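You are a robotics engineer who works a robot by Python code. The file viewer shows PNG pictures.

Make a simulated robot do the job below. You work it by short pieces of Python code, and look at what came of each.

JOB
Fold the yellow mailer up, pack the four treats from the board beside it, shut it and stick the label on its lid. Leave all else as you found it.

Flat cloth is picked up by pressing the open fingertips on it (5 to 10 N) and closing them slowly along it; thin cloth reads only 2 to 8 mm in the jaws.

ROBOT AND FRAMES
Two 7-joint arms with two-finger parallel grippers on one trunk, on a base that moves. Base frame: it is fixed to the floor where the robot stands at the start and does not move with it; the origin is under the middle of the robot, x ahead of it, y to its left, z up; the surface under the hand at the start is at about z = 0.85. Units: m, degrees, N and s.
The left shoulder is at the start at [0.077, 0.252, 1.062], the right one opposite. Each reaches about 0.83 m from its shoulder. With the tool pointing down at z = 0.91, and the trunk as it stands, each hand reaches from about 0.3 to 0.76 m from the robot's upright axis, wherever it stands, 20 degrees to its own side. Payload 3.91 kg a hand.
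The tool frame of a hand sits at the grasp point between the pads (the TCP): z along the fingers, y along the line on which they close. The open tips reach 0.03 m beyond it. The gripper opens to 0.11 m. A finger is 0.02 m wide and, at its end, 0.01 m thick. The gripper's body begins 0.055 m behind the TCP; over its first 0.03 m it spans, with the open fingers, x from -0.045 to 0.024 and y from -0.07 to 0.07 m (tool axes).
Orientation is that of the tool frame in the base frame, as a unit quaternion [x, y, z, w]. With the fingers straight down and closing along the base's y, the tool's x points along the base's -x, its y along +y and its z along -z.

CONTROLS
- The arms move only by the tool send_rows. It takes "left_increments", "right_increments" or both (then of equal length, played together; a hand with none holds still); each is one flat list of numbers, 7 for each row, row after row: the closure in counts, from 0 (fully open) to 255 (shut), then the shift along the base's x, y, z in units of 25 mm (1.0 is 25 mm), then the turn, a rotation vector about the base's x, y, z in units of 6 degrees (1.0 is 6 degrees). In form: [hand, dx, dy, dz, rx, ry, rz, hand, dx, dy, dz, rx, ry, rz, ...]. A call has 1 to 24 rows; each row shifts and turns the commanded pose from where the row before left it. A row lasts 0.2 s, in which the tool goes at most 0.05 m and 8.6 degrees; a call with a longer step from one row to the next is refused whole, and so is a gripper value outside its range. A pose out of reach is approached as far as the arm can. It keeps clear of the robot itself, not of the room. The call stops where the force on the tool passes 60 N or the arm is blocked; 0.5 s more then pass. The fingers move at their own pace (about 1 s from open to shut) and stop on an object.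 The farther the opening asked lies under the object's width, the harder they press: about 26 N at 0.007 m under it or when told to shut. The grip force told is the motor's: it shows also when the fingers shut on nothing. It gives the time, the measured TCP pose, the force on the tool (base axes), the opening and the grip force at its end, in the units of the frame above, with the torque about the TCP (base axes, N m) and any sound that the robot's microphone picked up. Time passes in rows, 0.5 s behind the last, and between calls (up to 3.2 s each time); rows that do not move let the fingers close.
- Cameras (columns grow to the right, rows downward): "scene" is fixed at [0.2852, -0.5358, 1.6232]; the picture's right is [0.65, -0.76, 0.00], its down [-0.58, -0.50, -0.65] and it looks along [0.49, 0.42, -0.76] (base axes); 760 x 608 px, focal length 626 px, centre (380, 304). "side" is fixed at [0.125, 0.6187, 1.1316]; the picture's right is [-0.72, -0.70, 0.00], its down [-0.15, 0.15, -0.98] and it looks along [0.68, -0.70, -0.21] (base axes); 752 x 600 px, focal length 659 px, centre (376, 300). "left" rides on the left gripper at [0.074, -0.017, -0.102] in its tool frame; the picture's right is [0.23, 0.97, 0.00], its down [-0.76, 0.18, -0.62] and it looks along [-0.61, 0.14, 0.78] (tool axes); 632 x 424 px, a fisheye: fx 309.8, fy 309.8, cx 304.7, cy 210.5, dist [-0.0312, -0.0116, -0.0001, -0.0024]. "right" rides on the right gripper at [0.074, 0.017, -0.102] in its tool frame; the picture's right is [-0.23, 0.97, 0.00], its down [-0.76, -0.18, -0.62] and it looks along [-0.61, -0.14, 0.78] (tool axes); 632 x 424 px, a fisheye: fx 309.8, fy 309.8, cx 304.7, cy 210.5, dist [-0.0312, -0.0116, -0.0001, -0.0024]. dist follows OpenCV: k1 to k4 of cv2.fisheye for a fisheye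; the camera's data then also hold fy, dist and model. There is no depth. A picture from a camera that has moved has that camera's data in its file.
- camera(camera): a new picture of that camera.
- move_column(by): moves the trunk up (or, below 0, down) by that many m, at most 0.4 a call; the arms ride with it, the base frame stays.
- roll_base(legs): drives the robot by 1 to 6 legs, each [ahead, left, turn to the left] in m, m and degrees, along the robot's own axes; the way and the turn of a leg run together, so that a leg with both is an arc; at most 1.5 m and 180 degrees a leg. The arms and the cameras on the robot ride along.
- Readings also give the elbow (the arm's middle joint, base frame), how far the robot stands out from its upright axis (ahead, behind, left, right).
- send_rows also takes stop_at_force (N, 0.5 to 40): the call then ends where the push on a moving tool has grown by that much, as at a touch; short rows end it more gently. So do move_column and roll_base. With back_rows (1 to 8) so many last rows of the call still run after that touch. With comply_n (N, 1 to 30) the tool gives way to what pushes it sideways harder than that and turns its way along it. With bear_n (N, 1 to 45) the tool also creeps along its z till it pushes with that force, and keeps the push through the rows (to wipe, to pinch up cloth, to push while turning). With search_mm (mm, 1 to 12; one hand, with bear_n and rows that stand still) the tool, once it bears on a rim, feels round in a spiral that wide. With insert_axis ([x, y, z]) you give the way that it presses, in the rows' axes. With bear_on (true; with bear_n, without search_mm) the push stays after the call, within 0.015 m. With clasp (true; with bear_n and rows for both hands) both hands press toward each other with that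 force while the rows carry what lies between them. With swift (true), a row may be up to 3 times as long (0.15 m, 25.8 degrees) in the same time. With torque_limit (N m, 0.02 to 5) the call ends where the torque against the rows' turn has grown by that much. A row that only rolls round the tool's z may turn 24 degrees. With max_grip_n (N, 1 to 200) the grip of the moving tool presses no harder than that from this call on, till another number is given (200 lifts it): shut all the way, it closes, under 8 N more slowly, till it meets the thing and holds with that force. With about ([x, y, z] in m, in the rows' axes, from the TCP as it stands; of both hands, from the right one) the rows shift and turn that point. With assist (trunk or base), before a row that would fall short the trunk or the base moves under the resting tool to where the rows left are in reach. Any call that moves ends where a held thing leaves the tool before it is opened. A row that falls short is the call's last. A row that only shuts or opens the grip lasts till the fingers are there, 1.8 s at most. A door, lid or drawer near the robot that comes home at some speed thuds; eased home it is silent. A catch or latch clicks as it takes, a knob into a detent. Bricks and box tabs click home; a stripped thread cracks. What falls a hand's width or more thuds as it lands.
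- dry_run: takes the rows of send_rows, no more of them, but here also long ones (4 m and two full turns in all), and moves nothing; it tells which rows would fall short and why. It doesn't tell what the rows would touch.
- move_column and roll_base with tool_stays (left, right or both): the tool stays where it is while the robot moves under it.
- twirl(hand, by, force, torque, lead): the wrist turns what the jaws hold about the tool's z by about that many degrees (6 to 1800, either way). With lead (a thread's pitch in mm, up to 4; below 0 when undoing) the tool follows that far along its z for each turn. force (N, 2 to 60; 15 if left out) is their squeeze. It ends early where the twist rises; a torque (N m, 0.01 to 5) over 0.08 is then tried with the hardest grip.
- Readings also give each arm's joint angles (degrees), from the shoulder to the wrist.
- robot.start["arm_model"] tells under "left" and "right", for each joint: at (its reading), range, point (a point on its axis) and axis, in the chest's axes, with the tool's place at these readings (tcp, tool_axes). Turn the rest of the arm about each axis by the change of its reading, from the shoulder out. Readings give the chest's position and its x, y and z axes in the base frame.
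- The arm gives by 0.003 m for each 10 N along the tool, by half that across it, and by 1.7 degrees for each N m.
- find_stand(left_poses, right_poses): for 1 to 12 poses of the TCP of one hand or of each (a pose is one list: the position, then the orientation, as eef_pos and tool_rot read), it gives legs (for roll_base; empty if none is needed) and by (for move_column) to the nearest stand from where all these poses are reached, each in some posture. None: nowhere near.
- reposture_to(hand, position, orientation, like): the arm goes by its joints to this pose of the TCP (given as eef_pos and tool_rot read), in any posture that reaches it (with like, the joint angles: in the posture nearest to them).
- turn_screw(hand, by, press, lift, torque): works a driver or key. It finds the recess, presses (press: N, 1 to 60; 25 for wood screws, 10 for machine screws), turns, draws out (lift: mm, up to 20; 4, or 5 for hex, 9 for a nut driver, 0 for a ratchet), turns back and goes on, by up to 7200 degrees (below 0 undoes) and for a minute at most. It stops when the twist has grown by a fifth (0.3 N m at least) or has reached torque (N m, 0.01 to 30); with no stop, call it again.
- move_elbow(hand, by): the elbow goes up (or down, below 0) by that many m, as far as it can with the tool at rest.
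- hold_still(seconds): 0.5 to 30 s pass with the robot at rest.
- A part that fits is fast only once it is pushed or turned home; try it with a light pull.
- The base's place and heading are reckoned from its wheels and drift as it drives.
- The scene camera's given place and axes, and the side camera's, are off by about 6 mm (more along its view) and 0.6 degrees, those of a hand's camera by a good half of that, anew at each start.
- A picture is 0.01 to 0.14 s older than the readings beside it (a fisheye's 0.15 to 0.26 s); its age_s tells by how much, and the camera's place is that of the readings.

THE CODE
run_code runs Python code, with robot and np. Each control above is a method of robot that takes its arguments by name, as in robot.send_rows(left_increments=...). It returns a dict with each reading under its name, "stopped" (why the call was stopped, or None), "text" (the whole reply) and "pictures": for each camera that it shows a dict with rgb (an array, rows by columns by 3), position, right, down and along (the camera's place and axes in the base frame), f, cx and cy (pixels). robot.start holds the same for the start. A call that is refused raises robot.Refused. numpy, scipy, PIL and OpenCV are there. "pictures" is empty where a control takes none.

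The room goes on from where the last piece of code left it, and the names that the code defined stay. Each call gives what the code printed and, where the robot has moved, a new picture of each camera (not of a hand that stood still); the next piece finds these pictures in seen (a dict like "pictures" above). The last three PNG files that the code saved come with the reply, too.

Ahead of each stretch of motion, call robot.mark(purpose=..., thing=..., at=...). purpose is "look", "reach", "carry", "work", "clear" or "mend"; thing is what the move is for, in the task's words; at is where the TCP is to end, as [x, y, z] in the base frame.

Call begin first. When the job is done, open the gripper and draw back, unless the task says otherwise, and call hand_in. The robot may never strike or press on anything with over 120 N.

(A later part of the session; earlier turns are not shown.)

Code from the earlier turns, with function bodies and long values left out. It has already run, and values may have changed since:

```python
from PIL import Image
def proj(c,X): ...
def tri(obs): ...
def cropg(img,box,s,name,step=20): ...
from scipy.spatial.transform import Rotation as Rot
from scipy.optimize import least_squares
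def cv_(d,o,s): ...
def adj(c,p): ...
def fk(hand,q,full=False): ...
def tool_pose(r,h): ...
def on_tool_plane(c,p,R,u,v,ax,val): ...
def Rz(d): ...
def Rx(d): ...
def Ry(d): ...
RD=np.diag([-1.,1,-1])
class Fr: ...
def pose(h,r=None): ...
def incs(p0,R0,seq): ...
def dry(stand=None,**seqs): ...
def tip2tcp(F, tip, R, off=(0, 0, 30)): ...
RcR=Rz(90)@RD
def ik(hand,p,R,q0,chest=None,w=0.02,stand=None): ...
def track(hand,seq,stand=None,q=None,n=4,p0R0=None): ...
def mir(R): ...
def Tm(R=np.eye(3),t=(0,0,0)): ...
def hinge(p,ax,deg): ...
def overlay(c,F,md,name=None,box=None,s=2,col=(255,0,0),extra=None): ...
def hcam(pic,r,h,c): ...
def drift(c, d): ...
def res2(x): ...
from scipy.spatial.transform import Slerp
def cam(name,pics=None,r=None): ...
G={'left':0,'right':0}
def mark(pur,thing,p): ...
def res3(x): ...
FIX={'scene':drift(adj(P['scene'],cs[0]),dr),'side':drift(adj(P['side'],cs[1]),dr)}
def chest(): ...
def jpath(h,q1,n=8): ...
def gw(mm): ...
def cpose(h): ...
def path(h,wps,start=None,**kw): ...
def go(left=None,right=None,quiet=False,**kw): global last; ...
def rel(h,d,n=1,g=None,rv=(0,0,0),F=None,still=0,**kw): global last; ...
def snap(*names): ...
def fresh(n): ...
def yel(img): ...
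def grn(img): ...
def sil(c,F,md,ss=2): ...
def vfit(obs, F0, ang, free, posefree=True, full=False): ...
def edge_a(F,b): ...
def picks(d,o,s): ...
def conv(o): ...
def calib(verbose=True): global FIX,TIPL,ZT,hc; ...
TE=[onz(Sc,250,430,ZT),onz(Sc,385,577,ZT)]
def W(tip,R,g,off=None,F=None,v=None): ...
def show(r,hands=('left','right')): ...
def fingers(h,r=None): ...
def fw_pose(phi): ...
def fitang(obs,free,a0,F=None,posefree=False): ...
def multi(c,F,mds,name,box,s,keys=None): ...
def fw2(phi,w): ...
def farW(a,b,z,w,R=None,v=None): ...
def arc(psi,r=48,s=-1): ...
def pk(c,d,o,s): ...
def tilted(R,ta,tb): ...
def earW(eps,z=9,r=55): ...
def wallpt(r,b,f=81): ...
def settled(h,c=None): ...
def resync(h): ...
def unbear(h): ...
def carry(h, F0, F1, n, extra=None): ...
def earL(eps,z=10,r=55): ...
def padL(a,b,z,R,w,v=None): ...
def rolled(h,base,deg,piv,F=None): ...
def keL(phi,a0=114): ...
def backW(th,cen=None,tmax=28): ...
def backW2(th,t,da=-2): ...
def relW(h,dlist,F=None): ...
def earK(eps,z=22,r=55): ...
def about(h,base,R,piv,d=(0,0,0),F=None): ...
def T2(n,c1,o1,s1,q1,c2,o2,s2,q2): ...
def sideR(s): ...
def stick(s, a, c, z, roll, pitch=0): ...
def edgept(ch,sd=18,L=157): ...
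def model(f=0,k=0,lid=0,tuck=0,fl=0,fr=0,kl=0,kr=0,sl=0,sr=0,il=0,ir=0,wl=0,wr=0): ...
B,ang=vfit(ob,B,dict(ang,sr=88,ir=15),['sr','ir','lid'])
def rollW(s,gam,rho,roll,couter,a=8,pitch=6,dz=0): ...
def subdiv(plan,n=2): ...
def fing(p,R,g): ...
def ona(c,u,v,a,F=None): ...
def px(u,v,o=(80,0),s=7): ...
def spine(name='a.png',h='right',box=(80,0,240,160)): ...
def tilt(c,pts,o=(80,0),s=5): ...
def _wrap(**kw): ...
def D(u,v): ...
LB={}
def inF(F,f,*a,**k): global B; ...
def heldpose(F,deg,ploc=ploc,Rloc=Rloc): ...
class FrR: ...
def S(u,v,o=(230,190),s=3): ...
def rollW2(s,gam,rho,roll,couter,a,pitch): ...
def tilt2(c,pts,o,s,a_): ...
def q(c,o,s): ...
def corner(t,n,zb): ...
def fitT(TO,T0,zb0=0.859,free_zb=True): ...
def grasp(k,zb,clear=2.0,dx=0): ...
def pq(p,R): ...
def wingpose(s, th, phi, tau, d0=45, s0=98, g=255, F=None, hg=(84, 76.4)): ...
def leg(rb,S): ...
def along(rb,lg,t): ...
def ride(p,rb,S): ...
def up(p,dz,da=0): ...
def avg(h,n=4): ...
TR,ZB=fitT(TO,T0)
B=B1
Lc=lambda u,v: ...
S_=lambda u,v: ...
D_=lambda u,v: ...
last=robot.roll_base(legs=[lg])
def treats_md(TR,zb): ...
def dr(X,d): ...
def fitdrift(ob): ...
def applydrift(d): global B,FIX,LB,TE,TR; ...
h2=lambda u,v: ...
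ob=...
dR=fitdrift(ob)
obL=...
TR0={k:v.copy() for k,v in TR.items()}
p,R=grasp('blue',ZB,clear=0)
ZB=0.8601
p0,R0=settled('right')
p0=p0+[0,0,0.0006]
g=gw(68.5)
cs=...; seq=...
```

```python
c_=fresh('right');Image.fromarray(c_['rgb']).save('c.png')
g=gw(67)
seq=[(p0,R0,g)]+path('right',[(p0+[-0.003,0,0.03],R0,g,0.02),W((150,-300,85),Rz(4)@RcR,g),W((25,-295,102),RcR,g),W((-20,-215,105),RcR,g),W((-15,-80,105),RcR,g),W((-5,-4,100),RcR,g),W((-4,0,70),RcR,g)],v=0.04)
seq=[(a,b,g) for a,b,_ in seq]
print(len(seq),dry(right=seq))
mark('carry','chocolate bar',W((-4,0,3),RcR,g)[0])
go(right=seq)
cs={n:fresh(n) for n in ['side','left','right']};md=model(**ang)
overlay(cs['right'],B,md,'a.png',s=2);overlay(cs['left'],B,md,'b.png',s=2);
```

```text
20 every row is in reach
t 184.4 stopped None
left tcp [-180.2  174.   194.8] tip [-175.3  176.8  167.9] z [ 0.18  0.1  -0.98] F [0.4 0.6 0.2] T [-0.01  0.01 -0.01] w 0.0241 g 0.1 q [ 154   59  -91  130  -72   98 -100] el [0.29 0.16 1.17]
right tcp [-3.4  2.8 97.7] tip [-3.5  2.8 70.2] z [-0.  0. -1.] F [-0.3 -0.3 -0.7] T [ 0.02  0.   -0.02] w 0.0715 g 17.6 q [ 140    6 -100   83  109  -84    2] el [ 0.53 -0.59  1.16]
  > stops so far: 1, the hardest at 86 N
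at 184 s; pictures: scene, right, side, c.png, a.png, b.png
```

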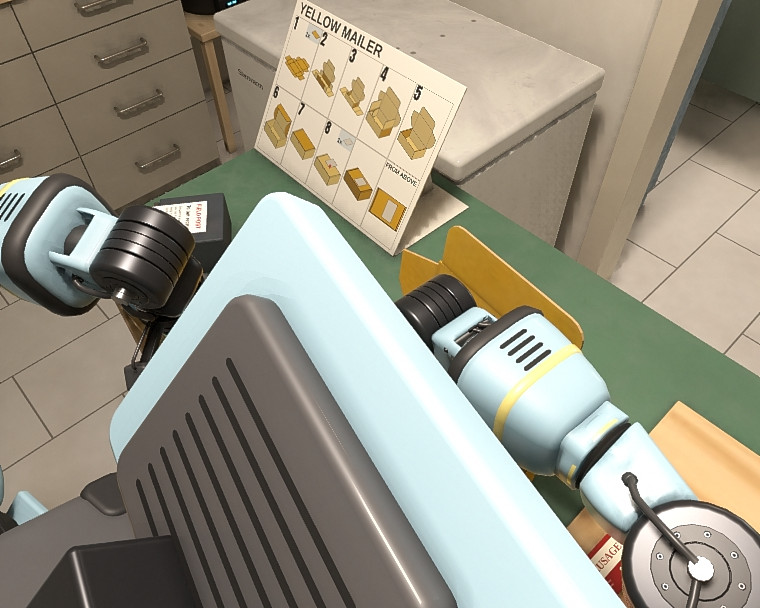

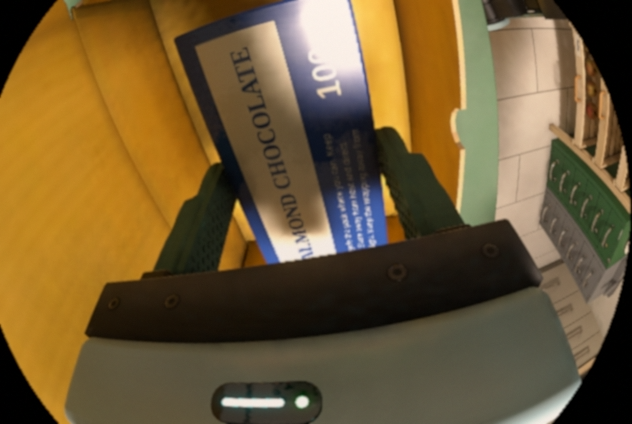

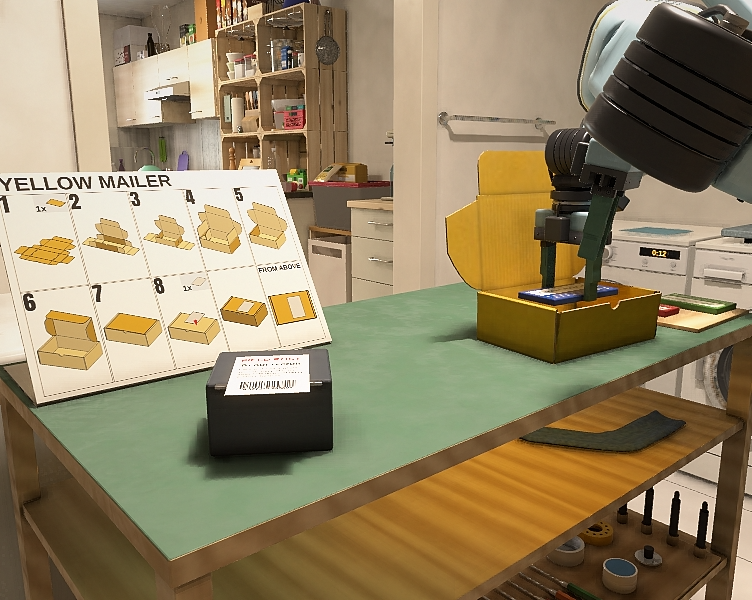

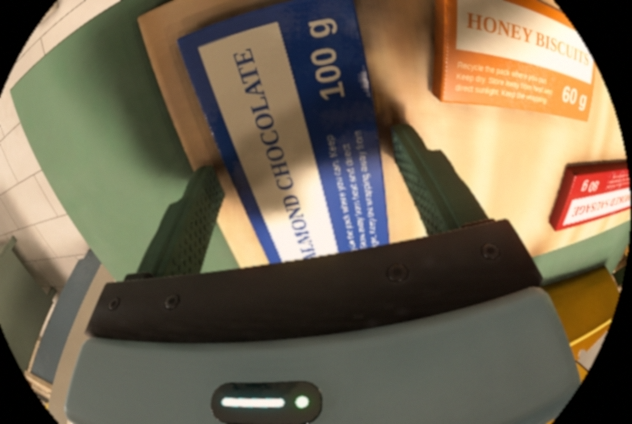

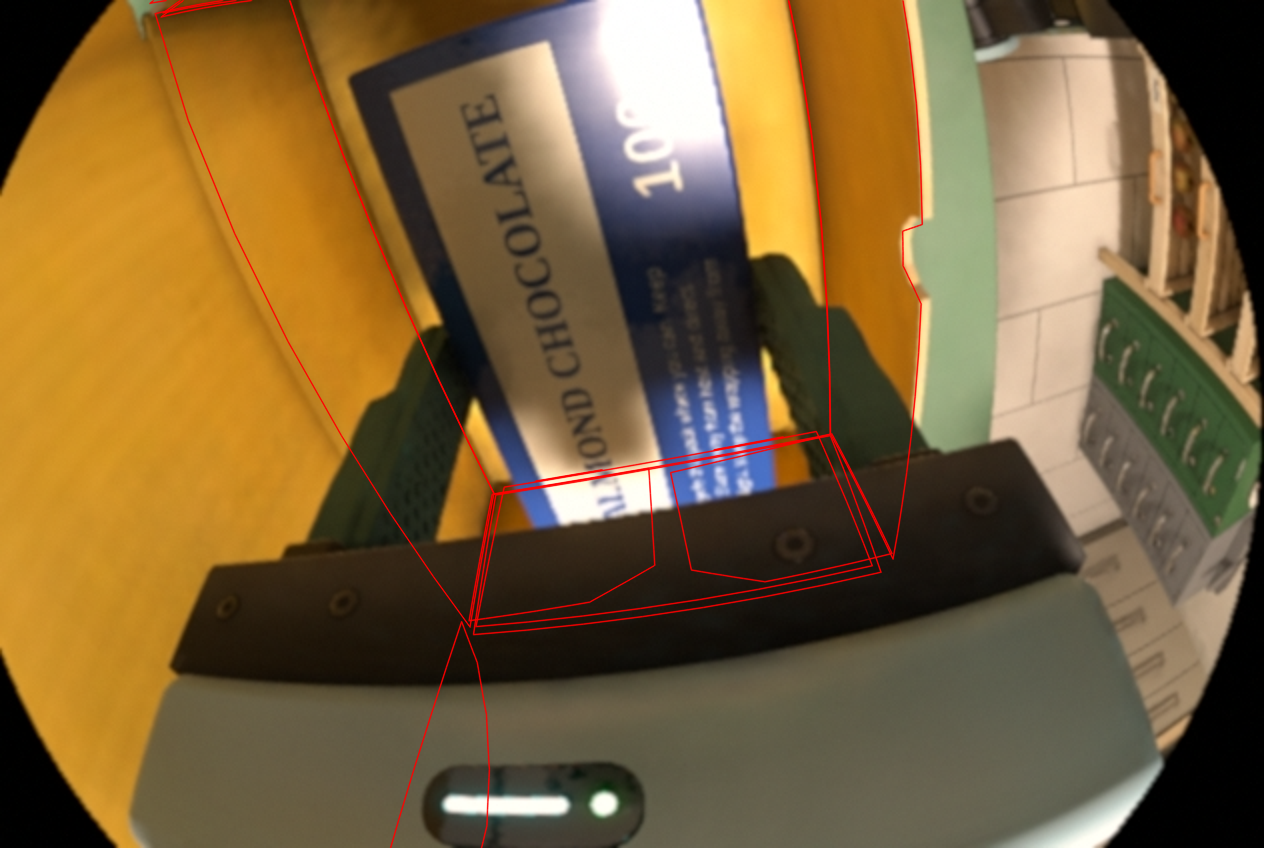

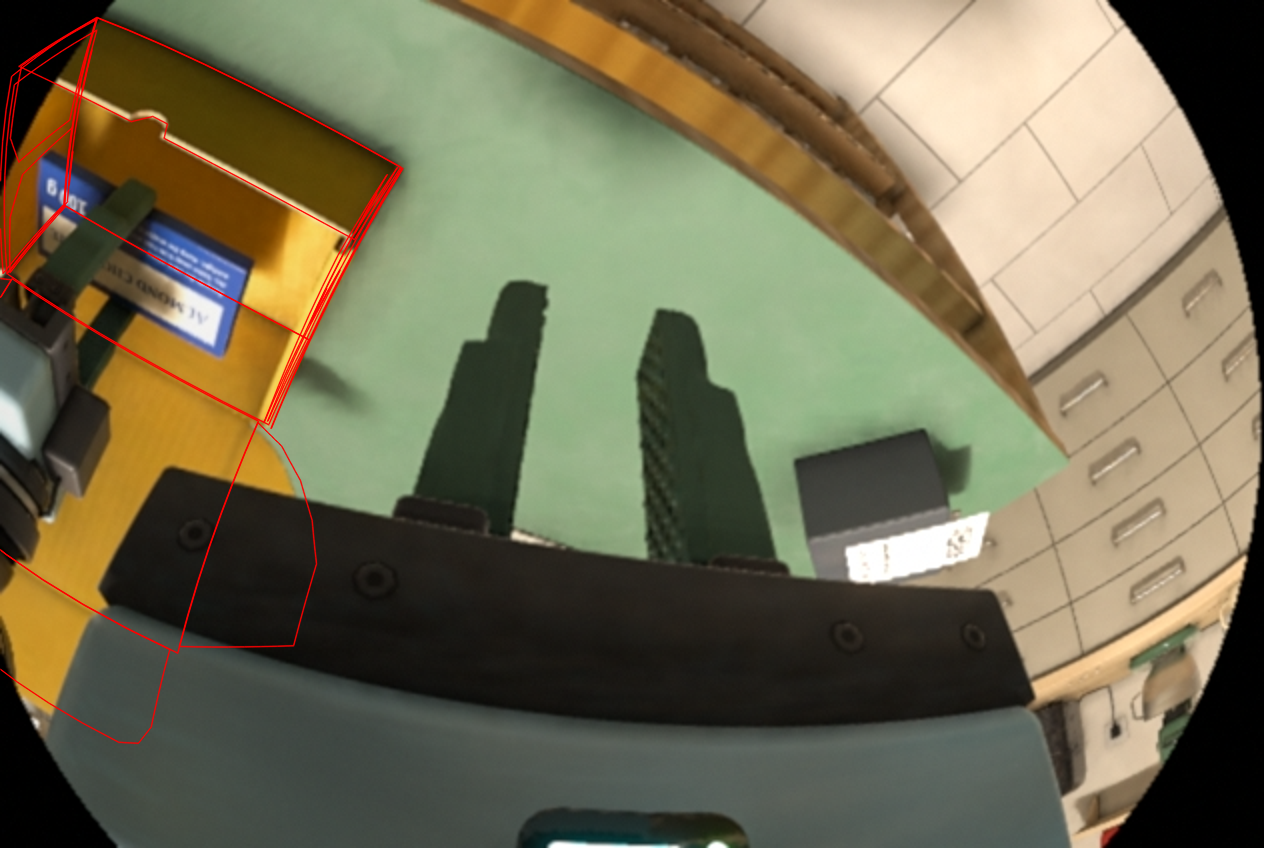

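```python
def setdown(name,ztop,wopen,a=-4,b=0,R=RcR):
    g=G['right']
    seq=path('right',[W((a,b,ztop+5),R,g)],v=0.03)
    go(right=seq,quiet=True);print('above',B.inv(np.array(last['right_eef_pos'])).round(1),last['stopped'])
    if last['stopped']: return False
    rel('right',(0,0,-9),n=3,stop_at_force=3.5)
    return bool(last['stopped'])
def topick(k,wopen,wrel,R_=RcR):
    p0,R0=settled('right');pb=B.inv(p0);p,R=grasp(k,ZB,clear=0)
    seq=[(p0+[0,0,.0005],R0,gw(wrel))]*2
    gp=B.inv(p);Rb=B.R.T@R;sl=Slerp([0,1],Rot.from_matrix([R_,Rb]));Rm=lambda t:sl(t).as_matrix()
    wp=[W((pb[0]-2,pb[1],70),R_,gw(wrel)),W((-14,-30,100),Rm(.1),gw(wrel)),W((-25,-130,103),Rm(.45),gw(wopen)),W((-22,-235,92),Rm(.8),gw(wopen))]
    if gp[0]>80: wp+=[W((40,-335,70),Rm(.95),gw(wopen))]
    wp+=[(p+[0,0,.035],R,gw(wopen)),(p+[0,0,.0015],R,gw(wopen),0.02)]
    G0=G['right'];G['right']=gw(wrel)
    seq+=path('right',wp,start=seq[0][:2],v=0.042,w=8);G['right']=G0
    return seq,p,R
if setdown('chocolate bar',2.6,84):
    seq,p,R=topick('green',92,86)
    print(len(seq),dry(right=seq[:24]))
    mark('clear','chocolate bar',seq[5][0]);go(right=seq[:2],quiet=True);print(last['right_grip_width'])
    mark('reach','apple crisps',p)
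    go(right=seq[2:]);print(np.array(last['right_eef_pos'])-p)
    overlay(fresh('left'),B,{},'b.png',box=(0,0,250,250),s=3);Image.fromarray(fresh('right')['rgb']).resize((1264,848)).save('a.png')
```

```text
above [-4.8  2.9 33.9] None
t 186.8 stopped stopped in row 3 (right hand): the force on the tool changed by as much as was asked; the commanded pose now lies on the row's line, as far along as the tool got
right tcp [-4.5  2.3 29.9] tip [-4.6  2.4  2.4] z [-0.  0. -1.] F [-0.5 -0.4  0.4] T [-0.   -0.05  0.03] w 0.0715 g 17.4 q [ 134    6 -104   85  104  -78    4] el [ 0.54 -0.59  1.13]
  > stops so far: 1, the hardest at 86 N
  > stopped in row 3 (right hand): the force on the tool changed by as much as was asked; the commanded pose now lies on the row's line, as far along as the tool got
20 every row is in reach
0.0854
t 191.3 stopped None
left tcp [-180.1  174.   194.8] tip [-175.2  176.8  167.9] z [ 0.18  0.1  -0.98] F [-0.8 -0.1 -0.3] T [0.   0.   0.02] w 0.0241 g 0.1 q [ 154   59  -91  130  -72   98 -100] el [0.29 0.16 1.17]
right tcp [  -2.9 -357.    37.4] tip [  -2.8 -357.1    9.9] z [ 0. -0. -1.] F [-0.8  0.  -0.4] T [ 0.01 -0.01  0.02] w 0.0918 g 0.1 q [ 142   71 -109  130   94  -85   72] el [ 0.38 -0.91  1.1 ]
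  > stops so far: 1, the hardest at 86 N
[ 0.00024555 -0.00056791  0.0027    ]
at 191 s; pictures: scene, right, side, b.png, a.png
```

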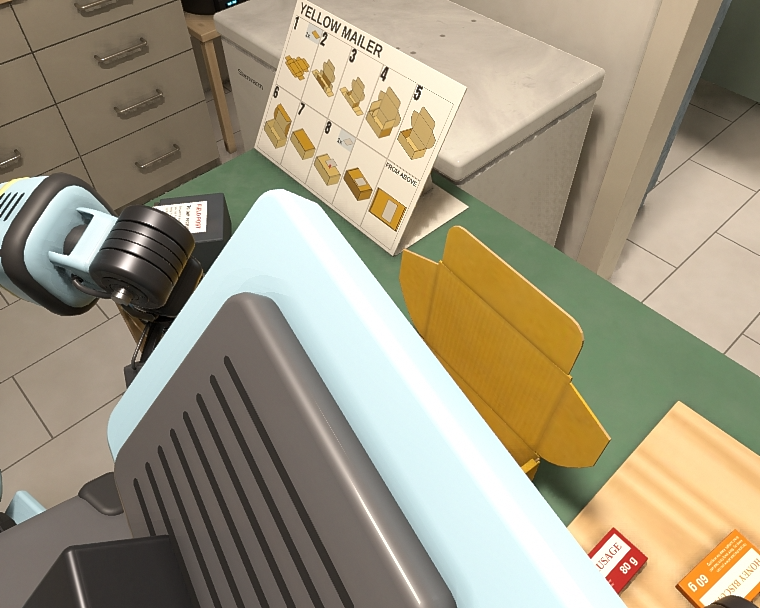

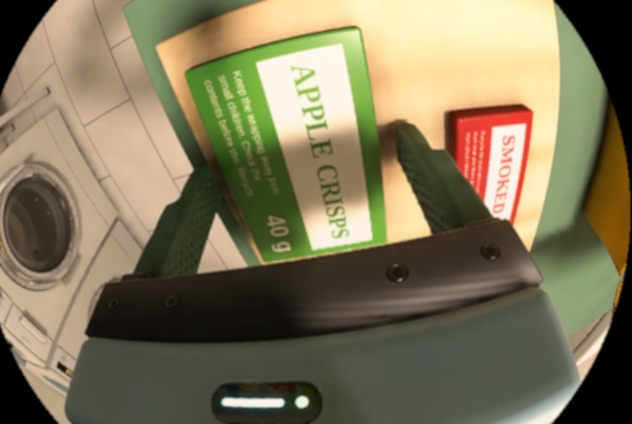

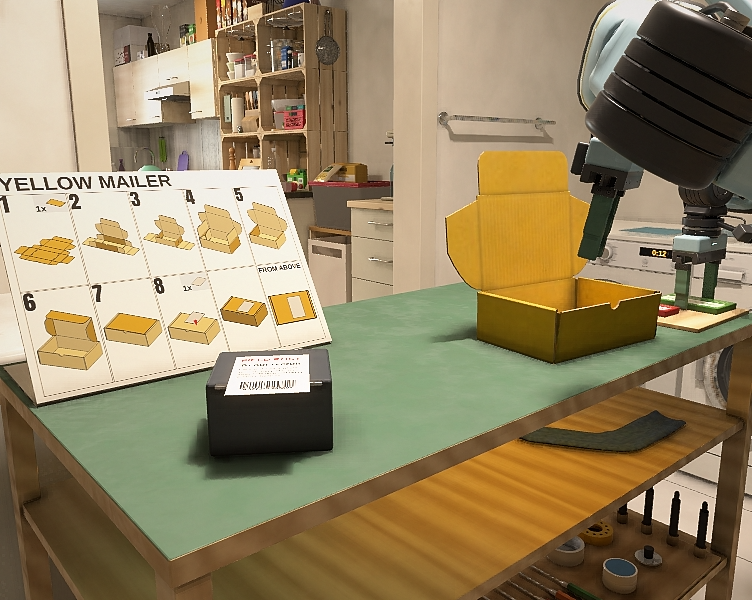

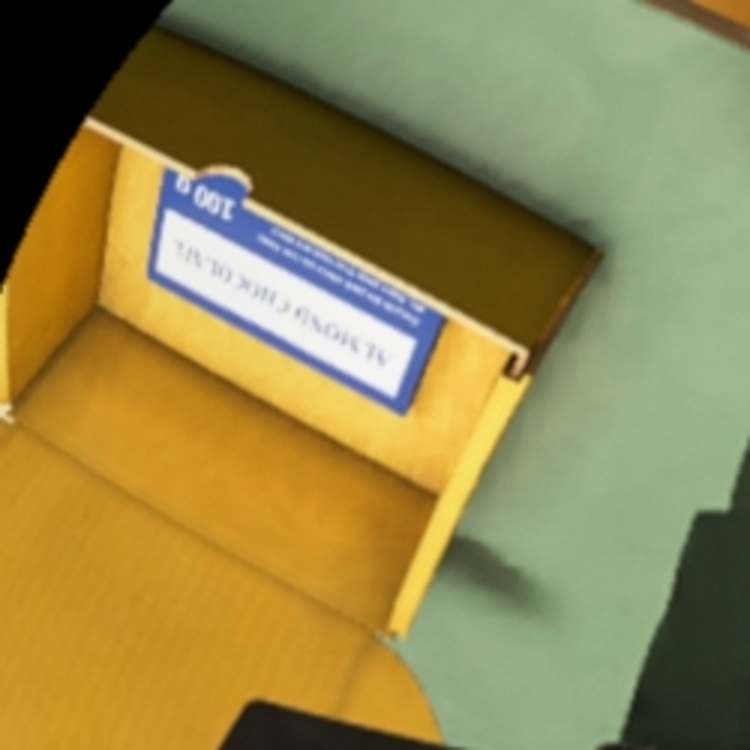

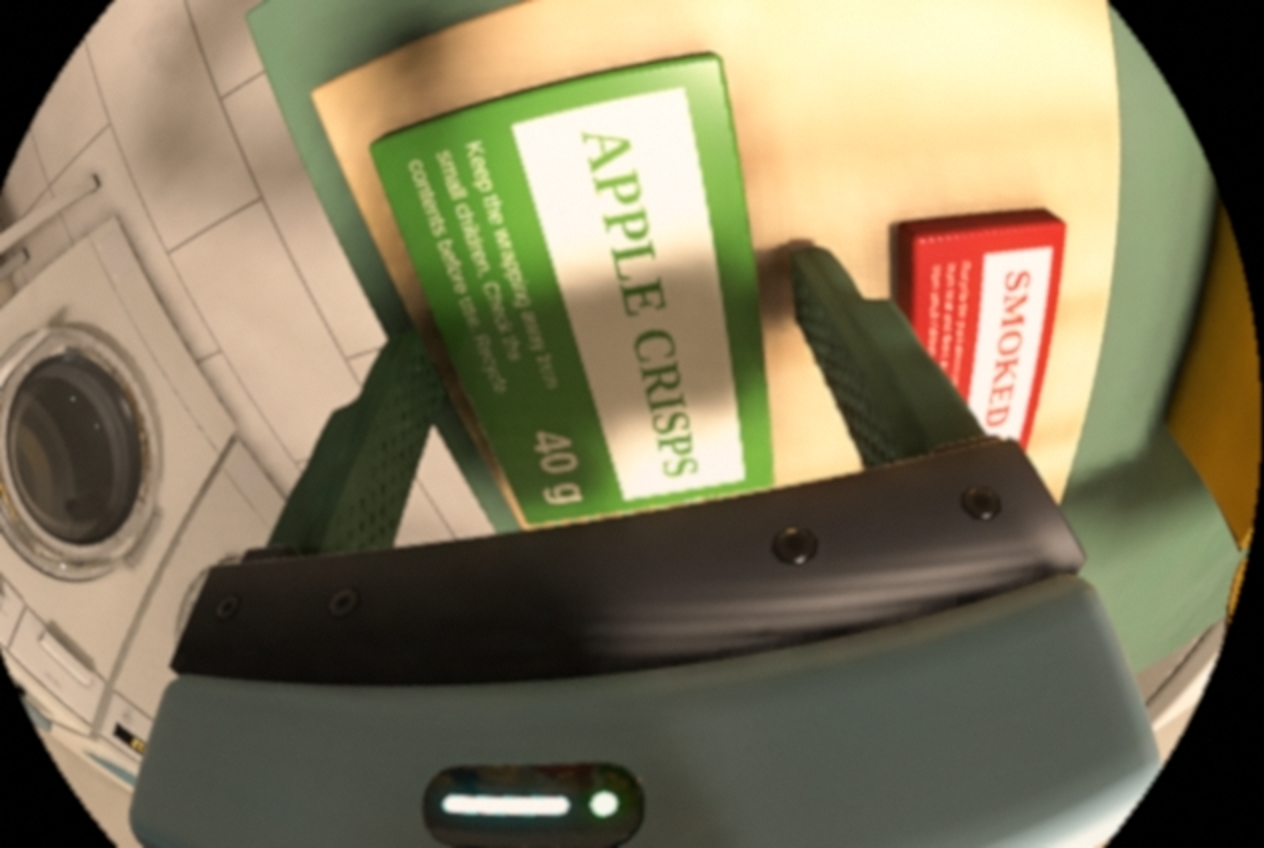

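```python
def pickcarry(k,name,wcmd,ztips,a=-4,b=0):
    p0,R0=cpose('right');g=gw(wcmd)
    go(right=[(p0,R0,g)]*3,quiet=True);print('grip',last['right_grip_width'],last['right_grasp_force'])
    if last['right_grasp_force']<5: return False
    gp=B.inv(p0);Rb=B.R.T@R0;sl=Slerp([0,1],Rot.from_matrix([Rb,RcR]));Rm=lambda t:sl(t).as_matrix()
    wp=[(p0+[0,0,.028],R0,g,0.02)]
    if gp[0]>80: wp+=[W((45,-335,80),Rm(.25),g)]
    wp+=[W((-22,-235 if gp[1]<-300 else -225,103),Rm(.5 if gp[1]<-300 else .35),g),W((-22,-110,106),Rm(.8),g),W((a-2,b-8,100),RcR,g),W((a,b,70),RcR,g),W((a,b,ztips),RcR,g,v=0.03)]
    seq=path('right',wp,v=0.042,w=8)
    print(len(seq),dry(right=seq[:24]))
    mark('carry',name,W((a,b,ztips-5),RcR,g)[0])
    go(right=seq,quiet=True);print('above',B.inv(np.array(last['right_eef_pos'])).round(1),last['stopped'],last['right_ft_force'],last['right_grip_width'])
    if last['stopped']: return False
    rel('right',(0,0,-12),n=4,stop_at_force=3.5)
    return bool(last['stopped'])
ok=pickcarry('green','apple crisps',69,20)
overlay(fresh('left'),B,{},'b.png',box=(0,0,250,250),s=3);
```

```text
grip 0.074 15.5
16 every row is in reach
above [-4.2 -0.2 46.9] None [0.3, -0.4, 0.3] 0.0741
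t 197.3 stopped stopped in row 3 (right hand): the force on the tool changed by as much as was asked; the commanded pose now lies on the row's line, as far along as the tool got
right tcp [-1.6 -0.1 42.1] tip [-1.5 -0.1 14.6] z [ 0.  0. -1.] F [ 0.6 -0.5  0.4] T [-0.01 -0.01 -0.01] w 0.0741 g 16.4 q [ 133    7 -100   85  101  -82    5] el [ 0.54 -0.6   1.12]
  > stops so far: 1, the hardest at 86 N
  > stopped in row 3 (right hand): the force on the tool changed by as much as was asked; the commanded pose now lies on the row's line, as far along as the tool got
at 197 s; pictures: scene, right, side, b.png
```

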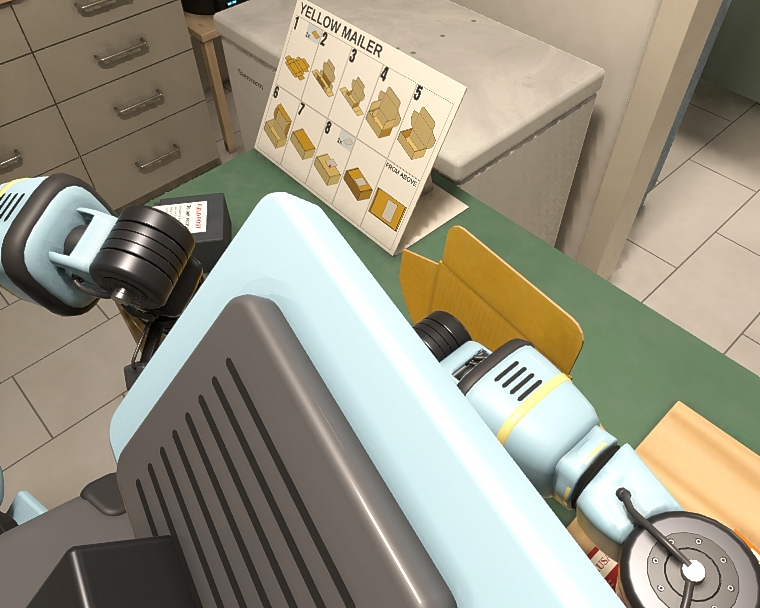

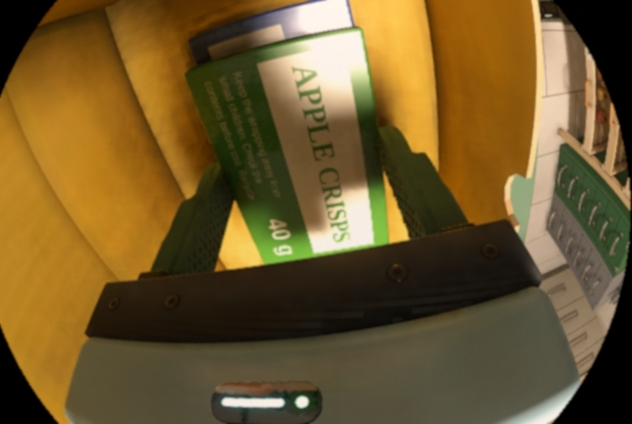

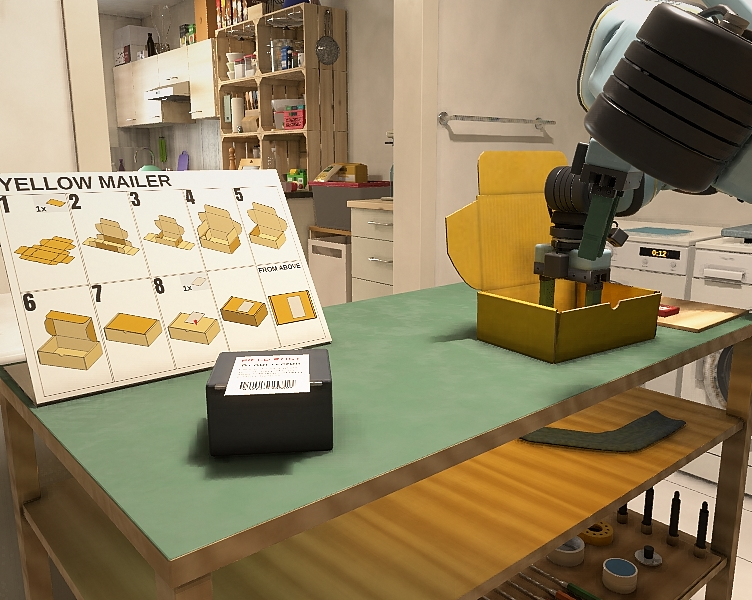

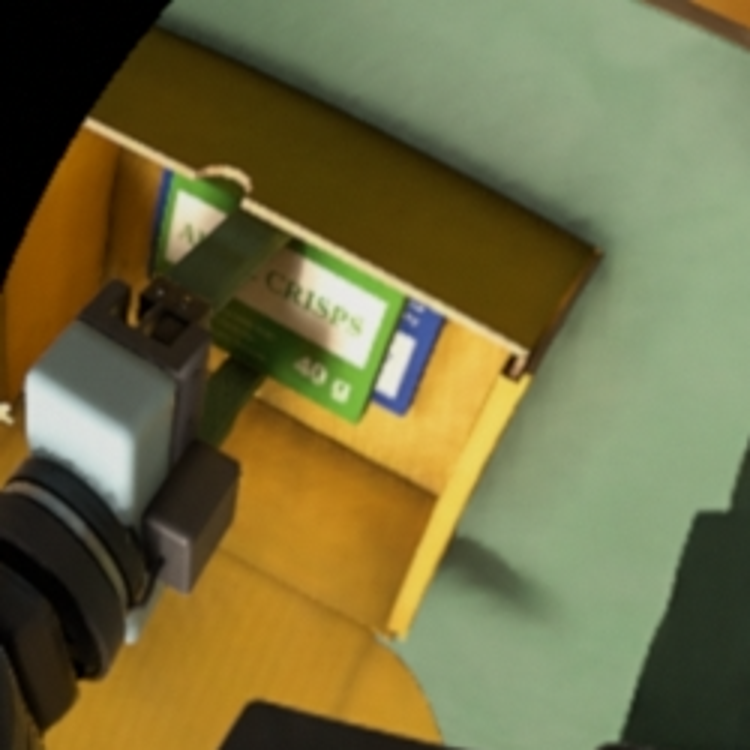

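```python
seq,p,R=topick('orange',78,88)
print(len(seq),dry(right=seq[:24]))
mark('clear','apple crisps',seq[5][0]);go(right=seq[:2],quiet=True);print(last['right_grip_width'])
mark('reach','honey biscuits',p)
go(right=seq[2:]);print(np.array(last['right_eef_pos'])-p)
overlay(fresh('left'),B,{},'b.png',box=(0,0,250,250),s=3);
```

```text
24 every row is in reach
0.0884
t 202.6 stopped None
left tcp [-180.1  174.   194.8] tip [-175.2  176.8  167.9] z [ 0.18  0.1  -0.98] F [ 0.2 -0.8  0.1] T [ 0.01  0.03 -0.03] w 0.0241 g 0.0 q [ 155   59  -90  130  -71   98 -100] el [0.29 0.16 1.16]
right tcp [ 172.4 -339.6   37.7] tip [ 172.4 -339.6   10.2] z [ 0. -0. -1.] F [-0.3  0.1  0. ] T [ 0.03 -0.03  0.  ] w 0.0776 g 0.1 q [ 139   52 -112   88  101  -82   53] el [ 0.46 -0.84  1.12]
  > stops so far: 1, the hardest at 86 N
[-0.00338934  0.000308    0.003     ]
at 203 s; pictures: scene, right, side, b.png
```

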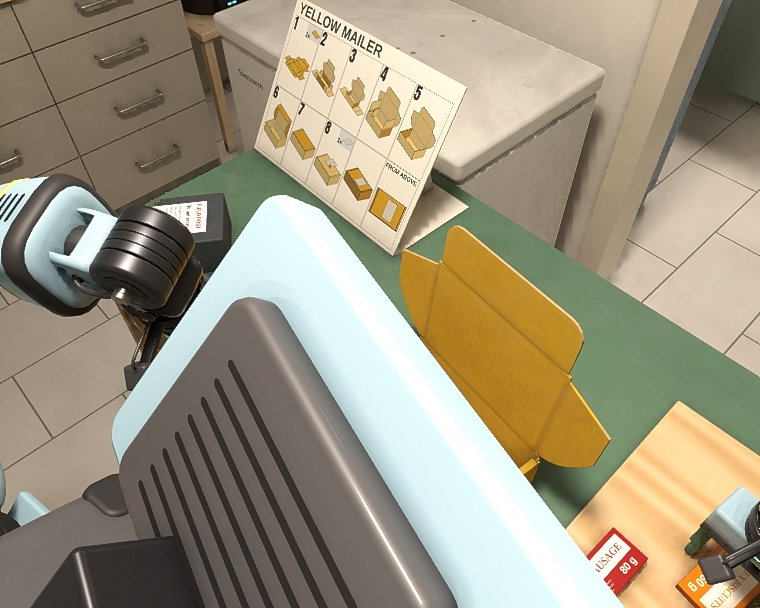

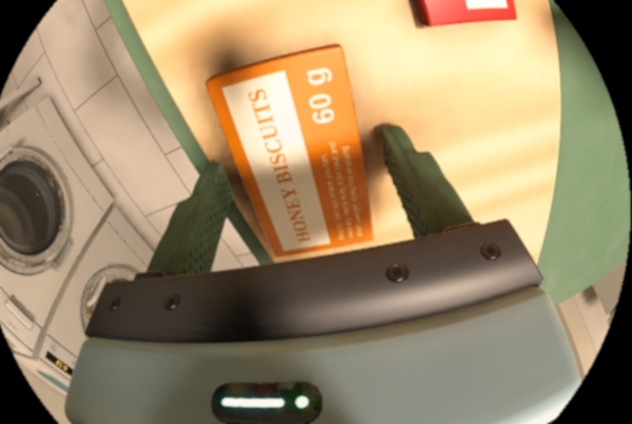

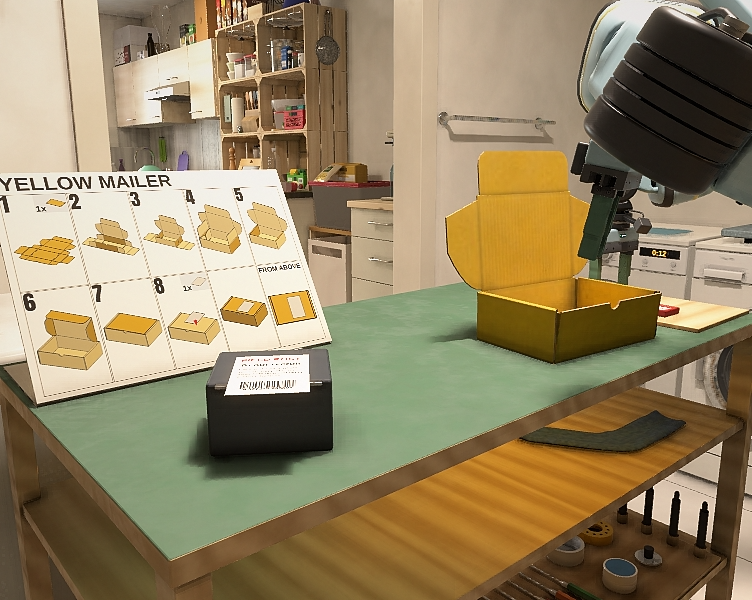

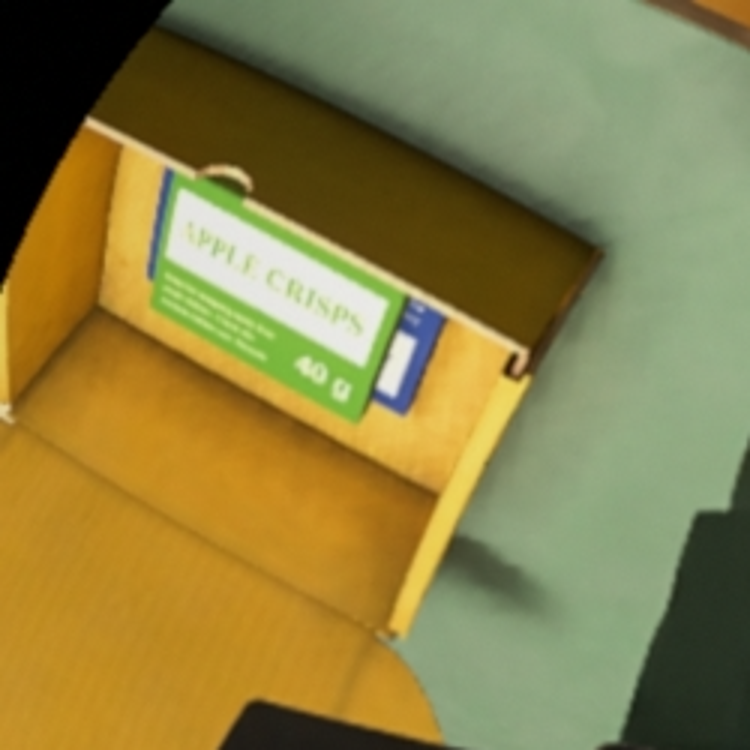

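```python
ok=pickcarry('orange','honey biscuits',54,33)
if ok:
    print(B.inv(grasp('red',ZB)[0]))
    TR['red'][:2]-=(Rz(TR['red'][2])@np.array([.008,0,0]))[:2]
    seq,p,R=topick('red',68,72)
    print(len(seq),dry(right=seq[:24]))
    for s_ in seq: print(B.inv(s_[0]).round(0),round(Rot.from_matrix(B.R.T@s_[1]@RD.T).as_rotvec()[2]*57.3))
```

```text
grip 0.0593 20.2
18 every row is in reach
above [-5.2 -0.5 61.2] None [-0.4, 0.0, -0.8] 0.0593
t 209.0 stopped stopped in row 4 (right hand): the force on the tool changed by as much as was asked; the commanded pose now lies on the row's line, as far along as the tool got
right tcp [-6.1  0.3 56.9] tip [-6.1  0.3 29.4] z [ 0.  0. -1.] F [ 0.4 -0.1  1.1] T [ 0.06 -0.03 -0.01] w 0.0593 g 20.0 q [ 135    7 -101   85  104  -82    4] el [ 0.54 -0.6   1.13]
  > stops so far: 1, the hardest at 86 N
  > stopped in row 4 (right hand): the force on the tool changed by as much as was asked; the commanded pose now lies on the row's line, as far along as the tool got
[  47.8284091  -250.76683196   36.68658202]
17 every row is in reach
[-7.  0. 56.] 90
[-7.  0. 56.] 90
[-8.  1. 82.] 90
[-11. -11. 117.] 86
[-16. -41. 128.] 78
[-19. -67. 129.] 71
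[-22. -92. 130.] 63
[ -24. -117.  130.] 55
[ -25. -143.  130.] 48
[ -26. -172.  129.] 40
[ -25. -202.  126.] 33
[ -23. -226.  122.] 25
[ -13. -242.  113.] 17
[  25. -250.   88.] 10
[  40. -251.   64.] 4
[  40. -251.   45.] 4
[  40. -251.   36.] 4
at 209 s; pictures: scene, right, side
```

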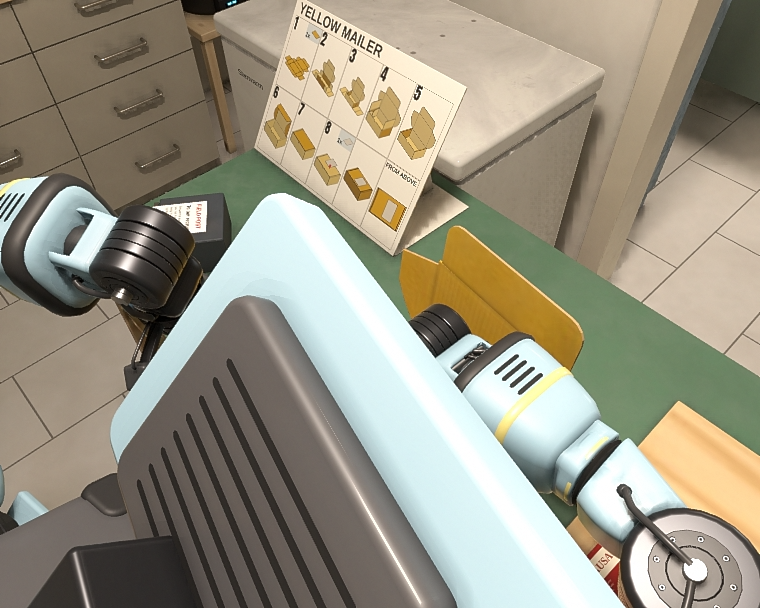

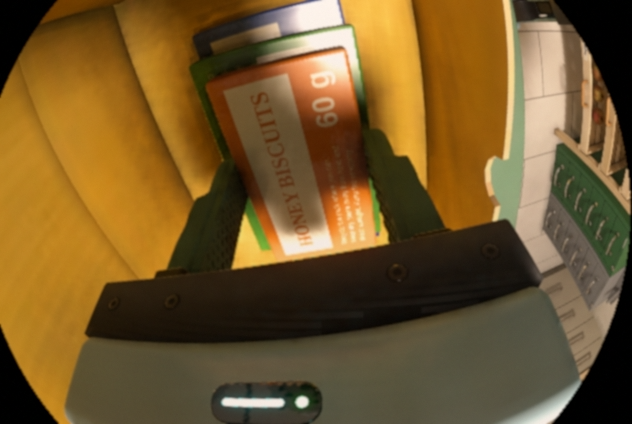

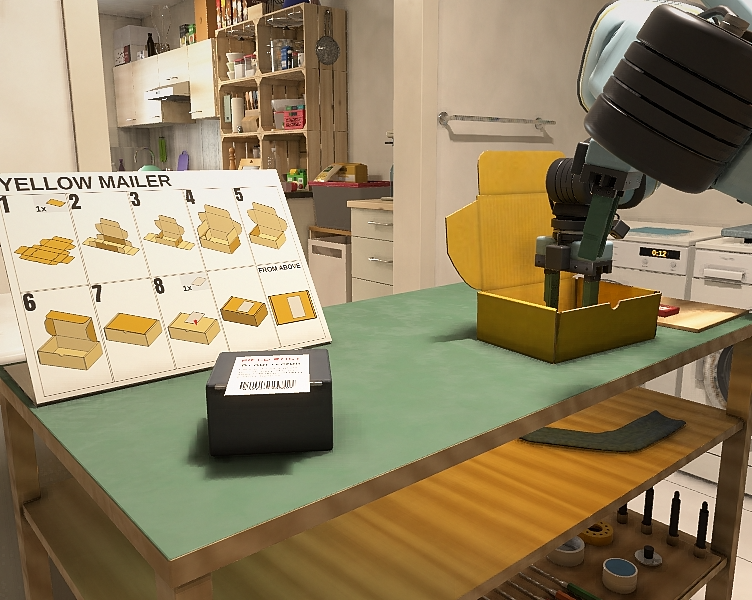

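```python
mark('clear','honey biscuits',seq[3][0]);go(right=seq[:2],quiet=True);print(last['right_grip_width'])
mark('reach','smoked sausage',p)
go(right=seq[2:]);print(np.array(last['right_eef_pos'])-p)
overlay(fresh('left'),B,{},'b.png',box=(0,0,250,250),s=3);
```

```text
0.0717
t 213.1 stopped None
left tcp [-180.4  174.1  194.8] tip [-175.5  176.8  167.9] z [ 0.18  0.1  -0.98] F [-0.1 -0.4 -0.7] T [-0.03 -0.02 -0.03] w 0.0241 g 0.0 q [ 154   59  -91  130  -72   98 -100] el [0.29 0.16 1.17]
right tcp [  40.8 -249.    35.7] tip [  40.9 -249.     8.2] z [ 0.  0. -1.] F [-0.2  0.2  1.4] T [-0.01  0.03  0.  ] w 0.069 g 0.1 q [ 143   48 -113  115   99  -78   77] el [ 0.47 -0.83  1.14]
  > stops so far: 1, the hardest at 86 N
[0.00139231 0.00207497 0.001     ]
at 213 s; pictures: scene, right, side, b.png
```

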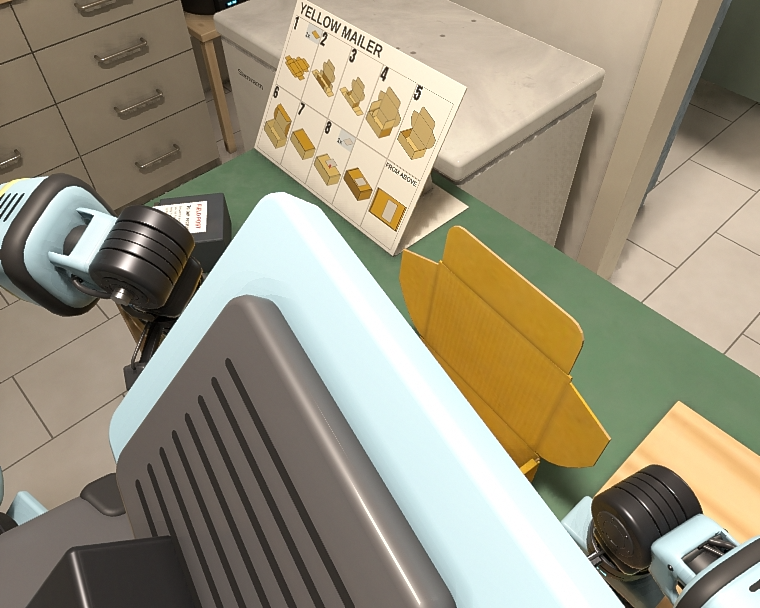

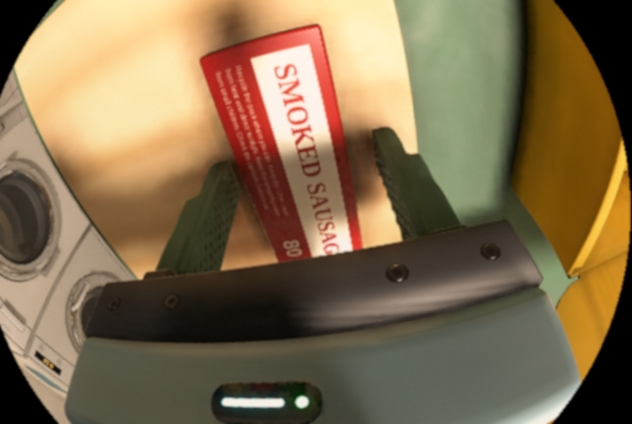

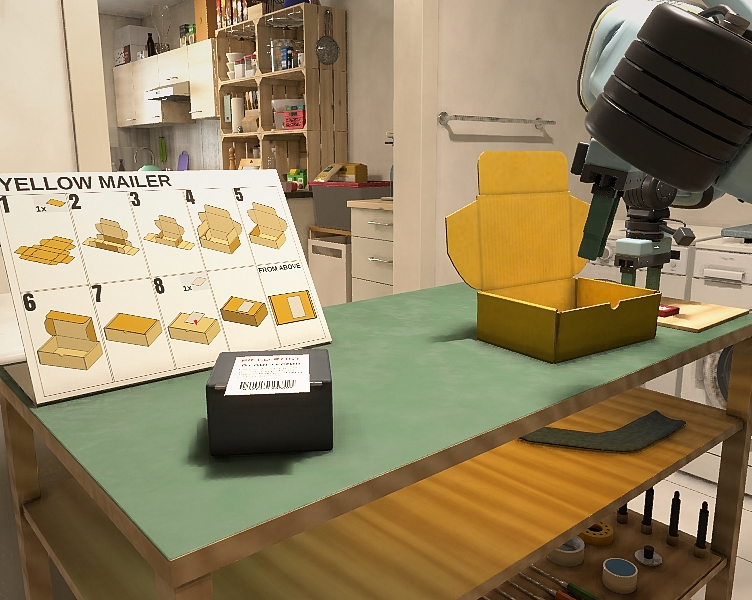

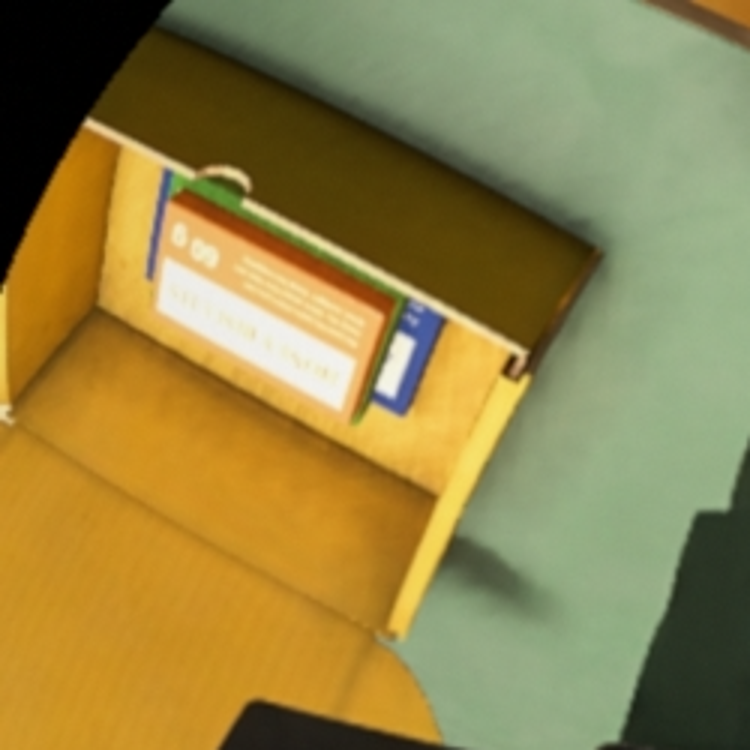

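```python
ok=pickcarry('red','smoked sausage',44,48,a=-5,b=-8)
overlay(fresh('left'),B,{},'b.png',box=(0,0,250,250),s=3);
```

```text
grip 0.0495 20.5
15 every row is in reach
above [-3.3 -9.5 74.8] None [0.0, 0.3, -1.0] 0.0495
t 219.1 stopped stopped in row 4 (right hand): the force on the tool changed by as much as was asked; the commanded pose now lies on the row's line, as far along as the tool got
right tcp [-4.2 -9.6 64.9] tip [-4.2 -9.5 37.4] z [-0.  0. -1.] F [0.6 0.3 0.8] T [ 0.02 -0.02  0.01] w 0.0495 g 20.5 q [ 136    8 -100   87  104  -83    4] el [ 0.53 -0.61  1.14]
  > stops so far: 1, the hardest at 86 N
  > stopped in row 4 (right hand): the force on the tool changed by as much as was asked; the commanded pose now lies on the row's line, as far along as the tool got
at 219 s; pictures: scene, right, side, b.png
```

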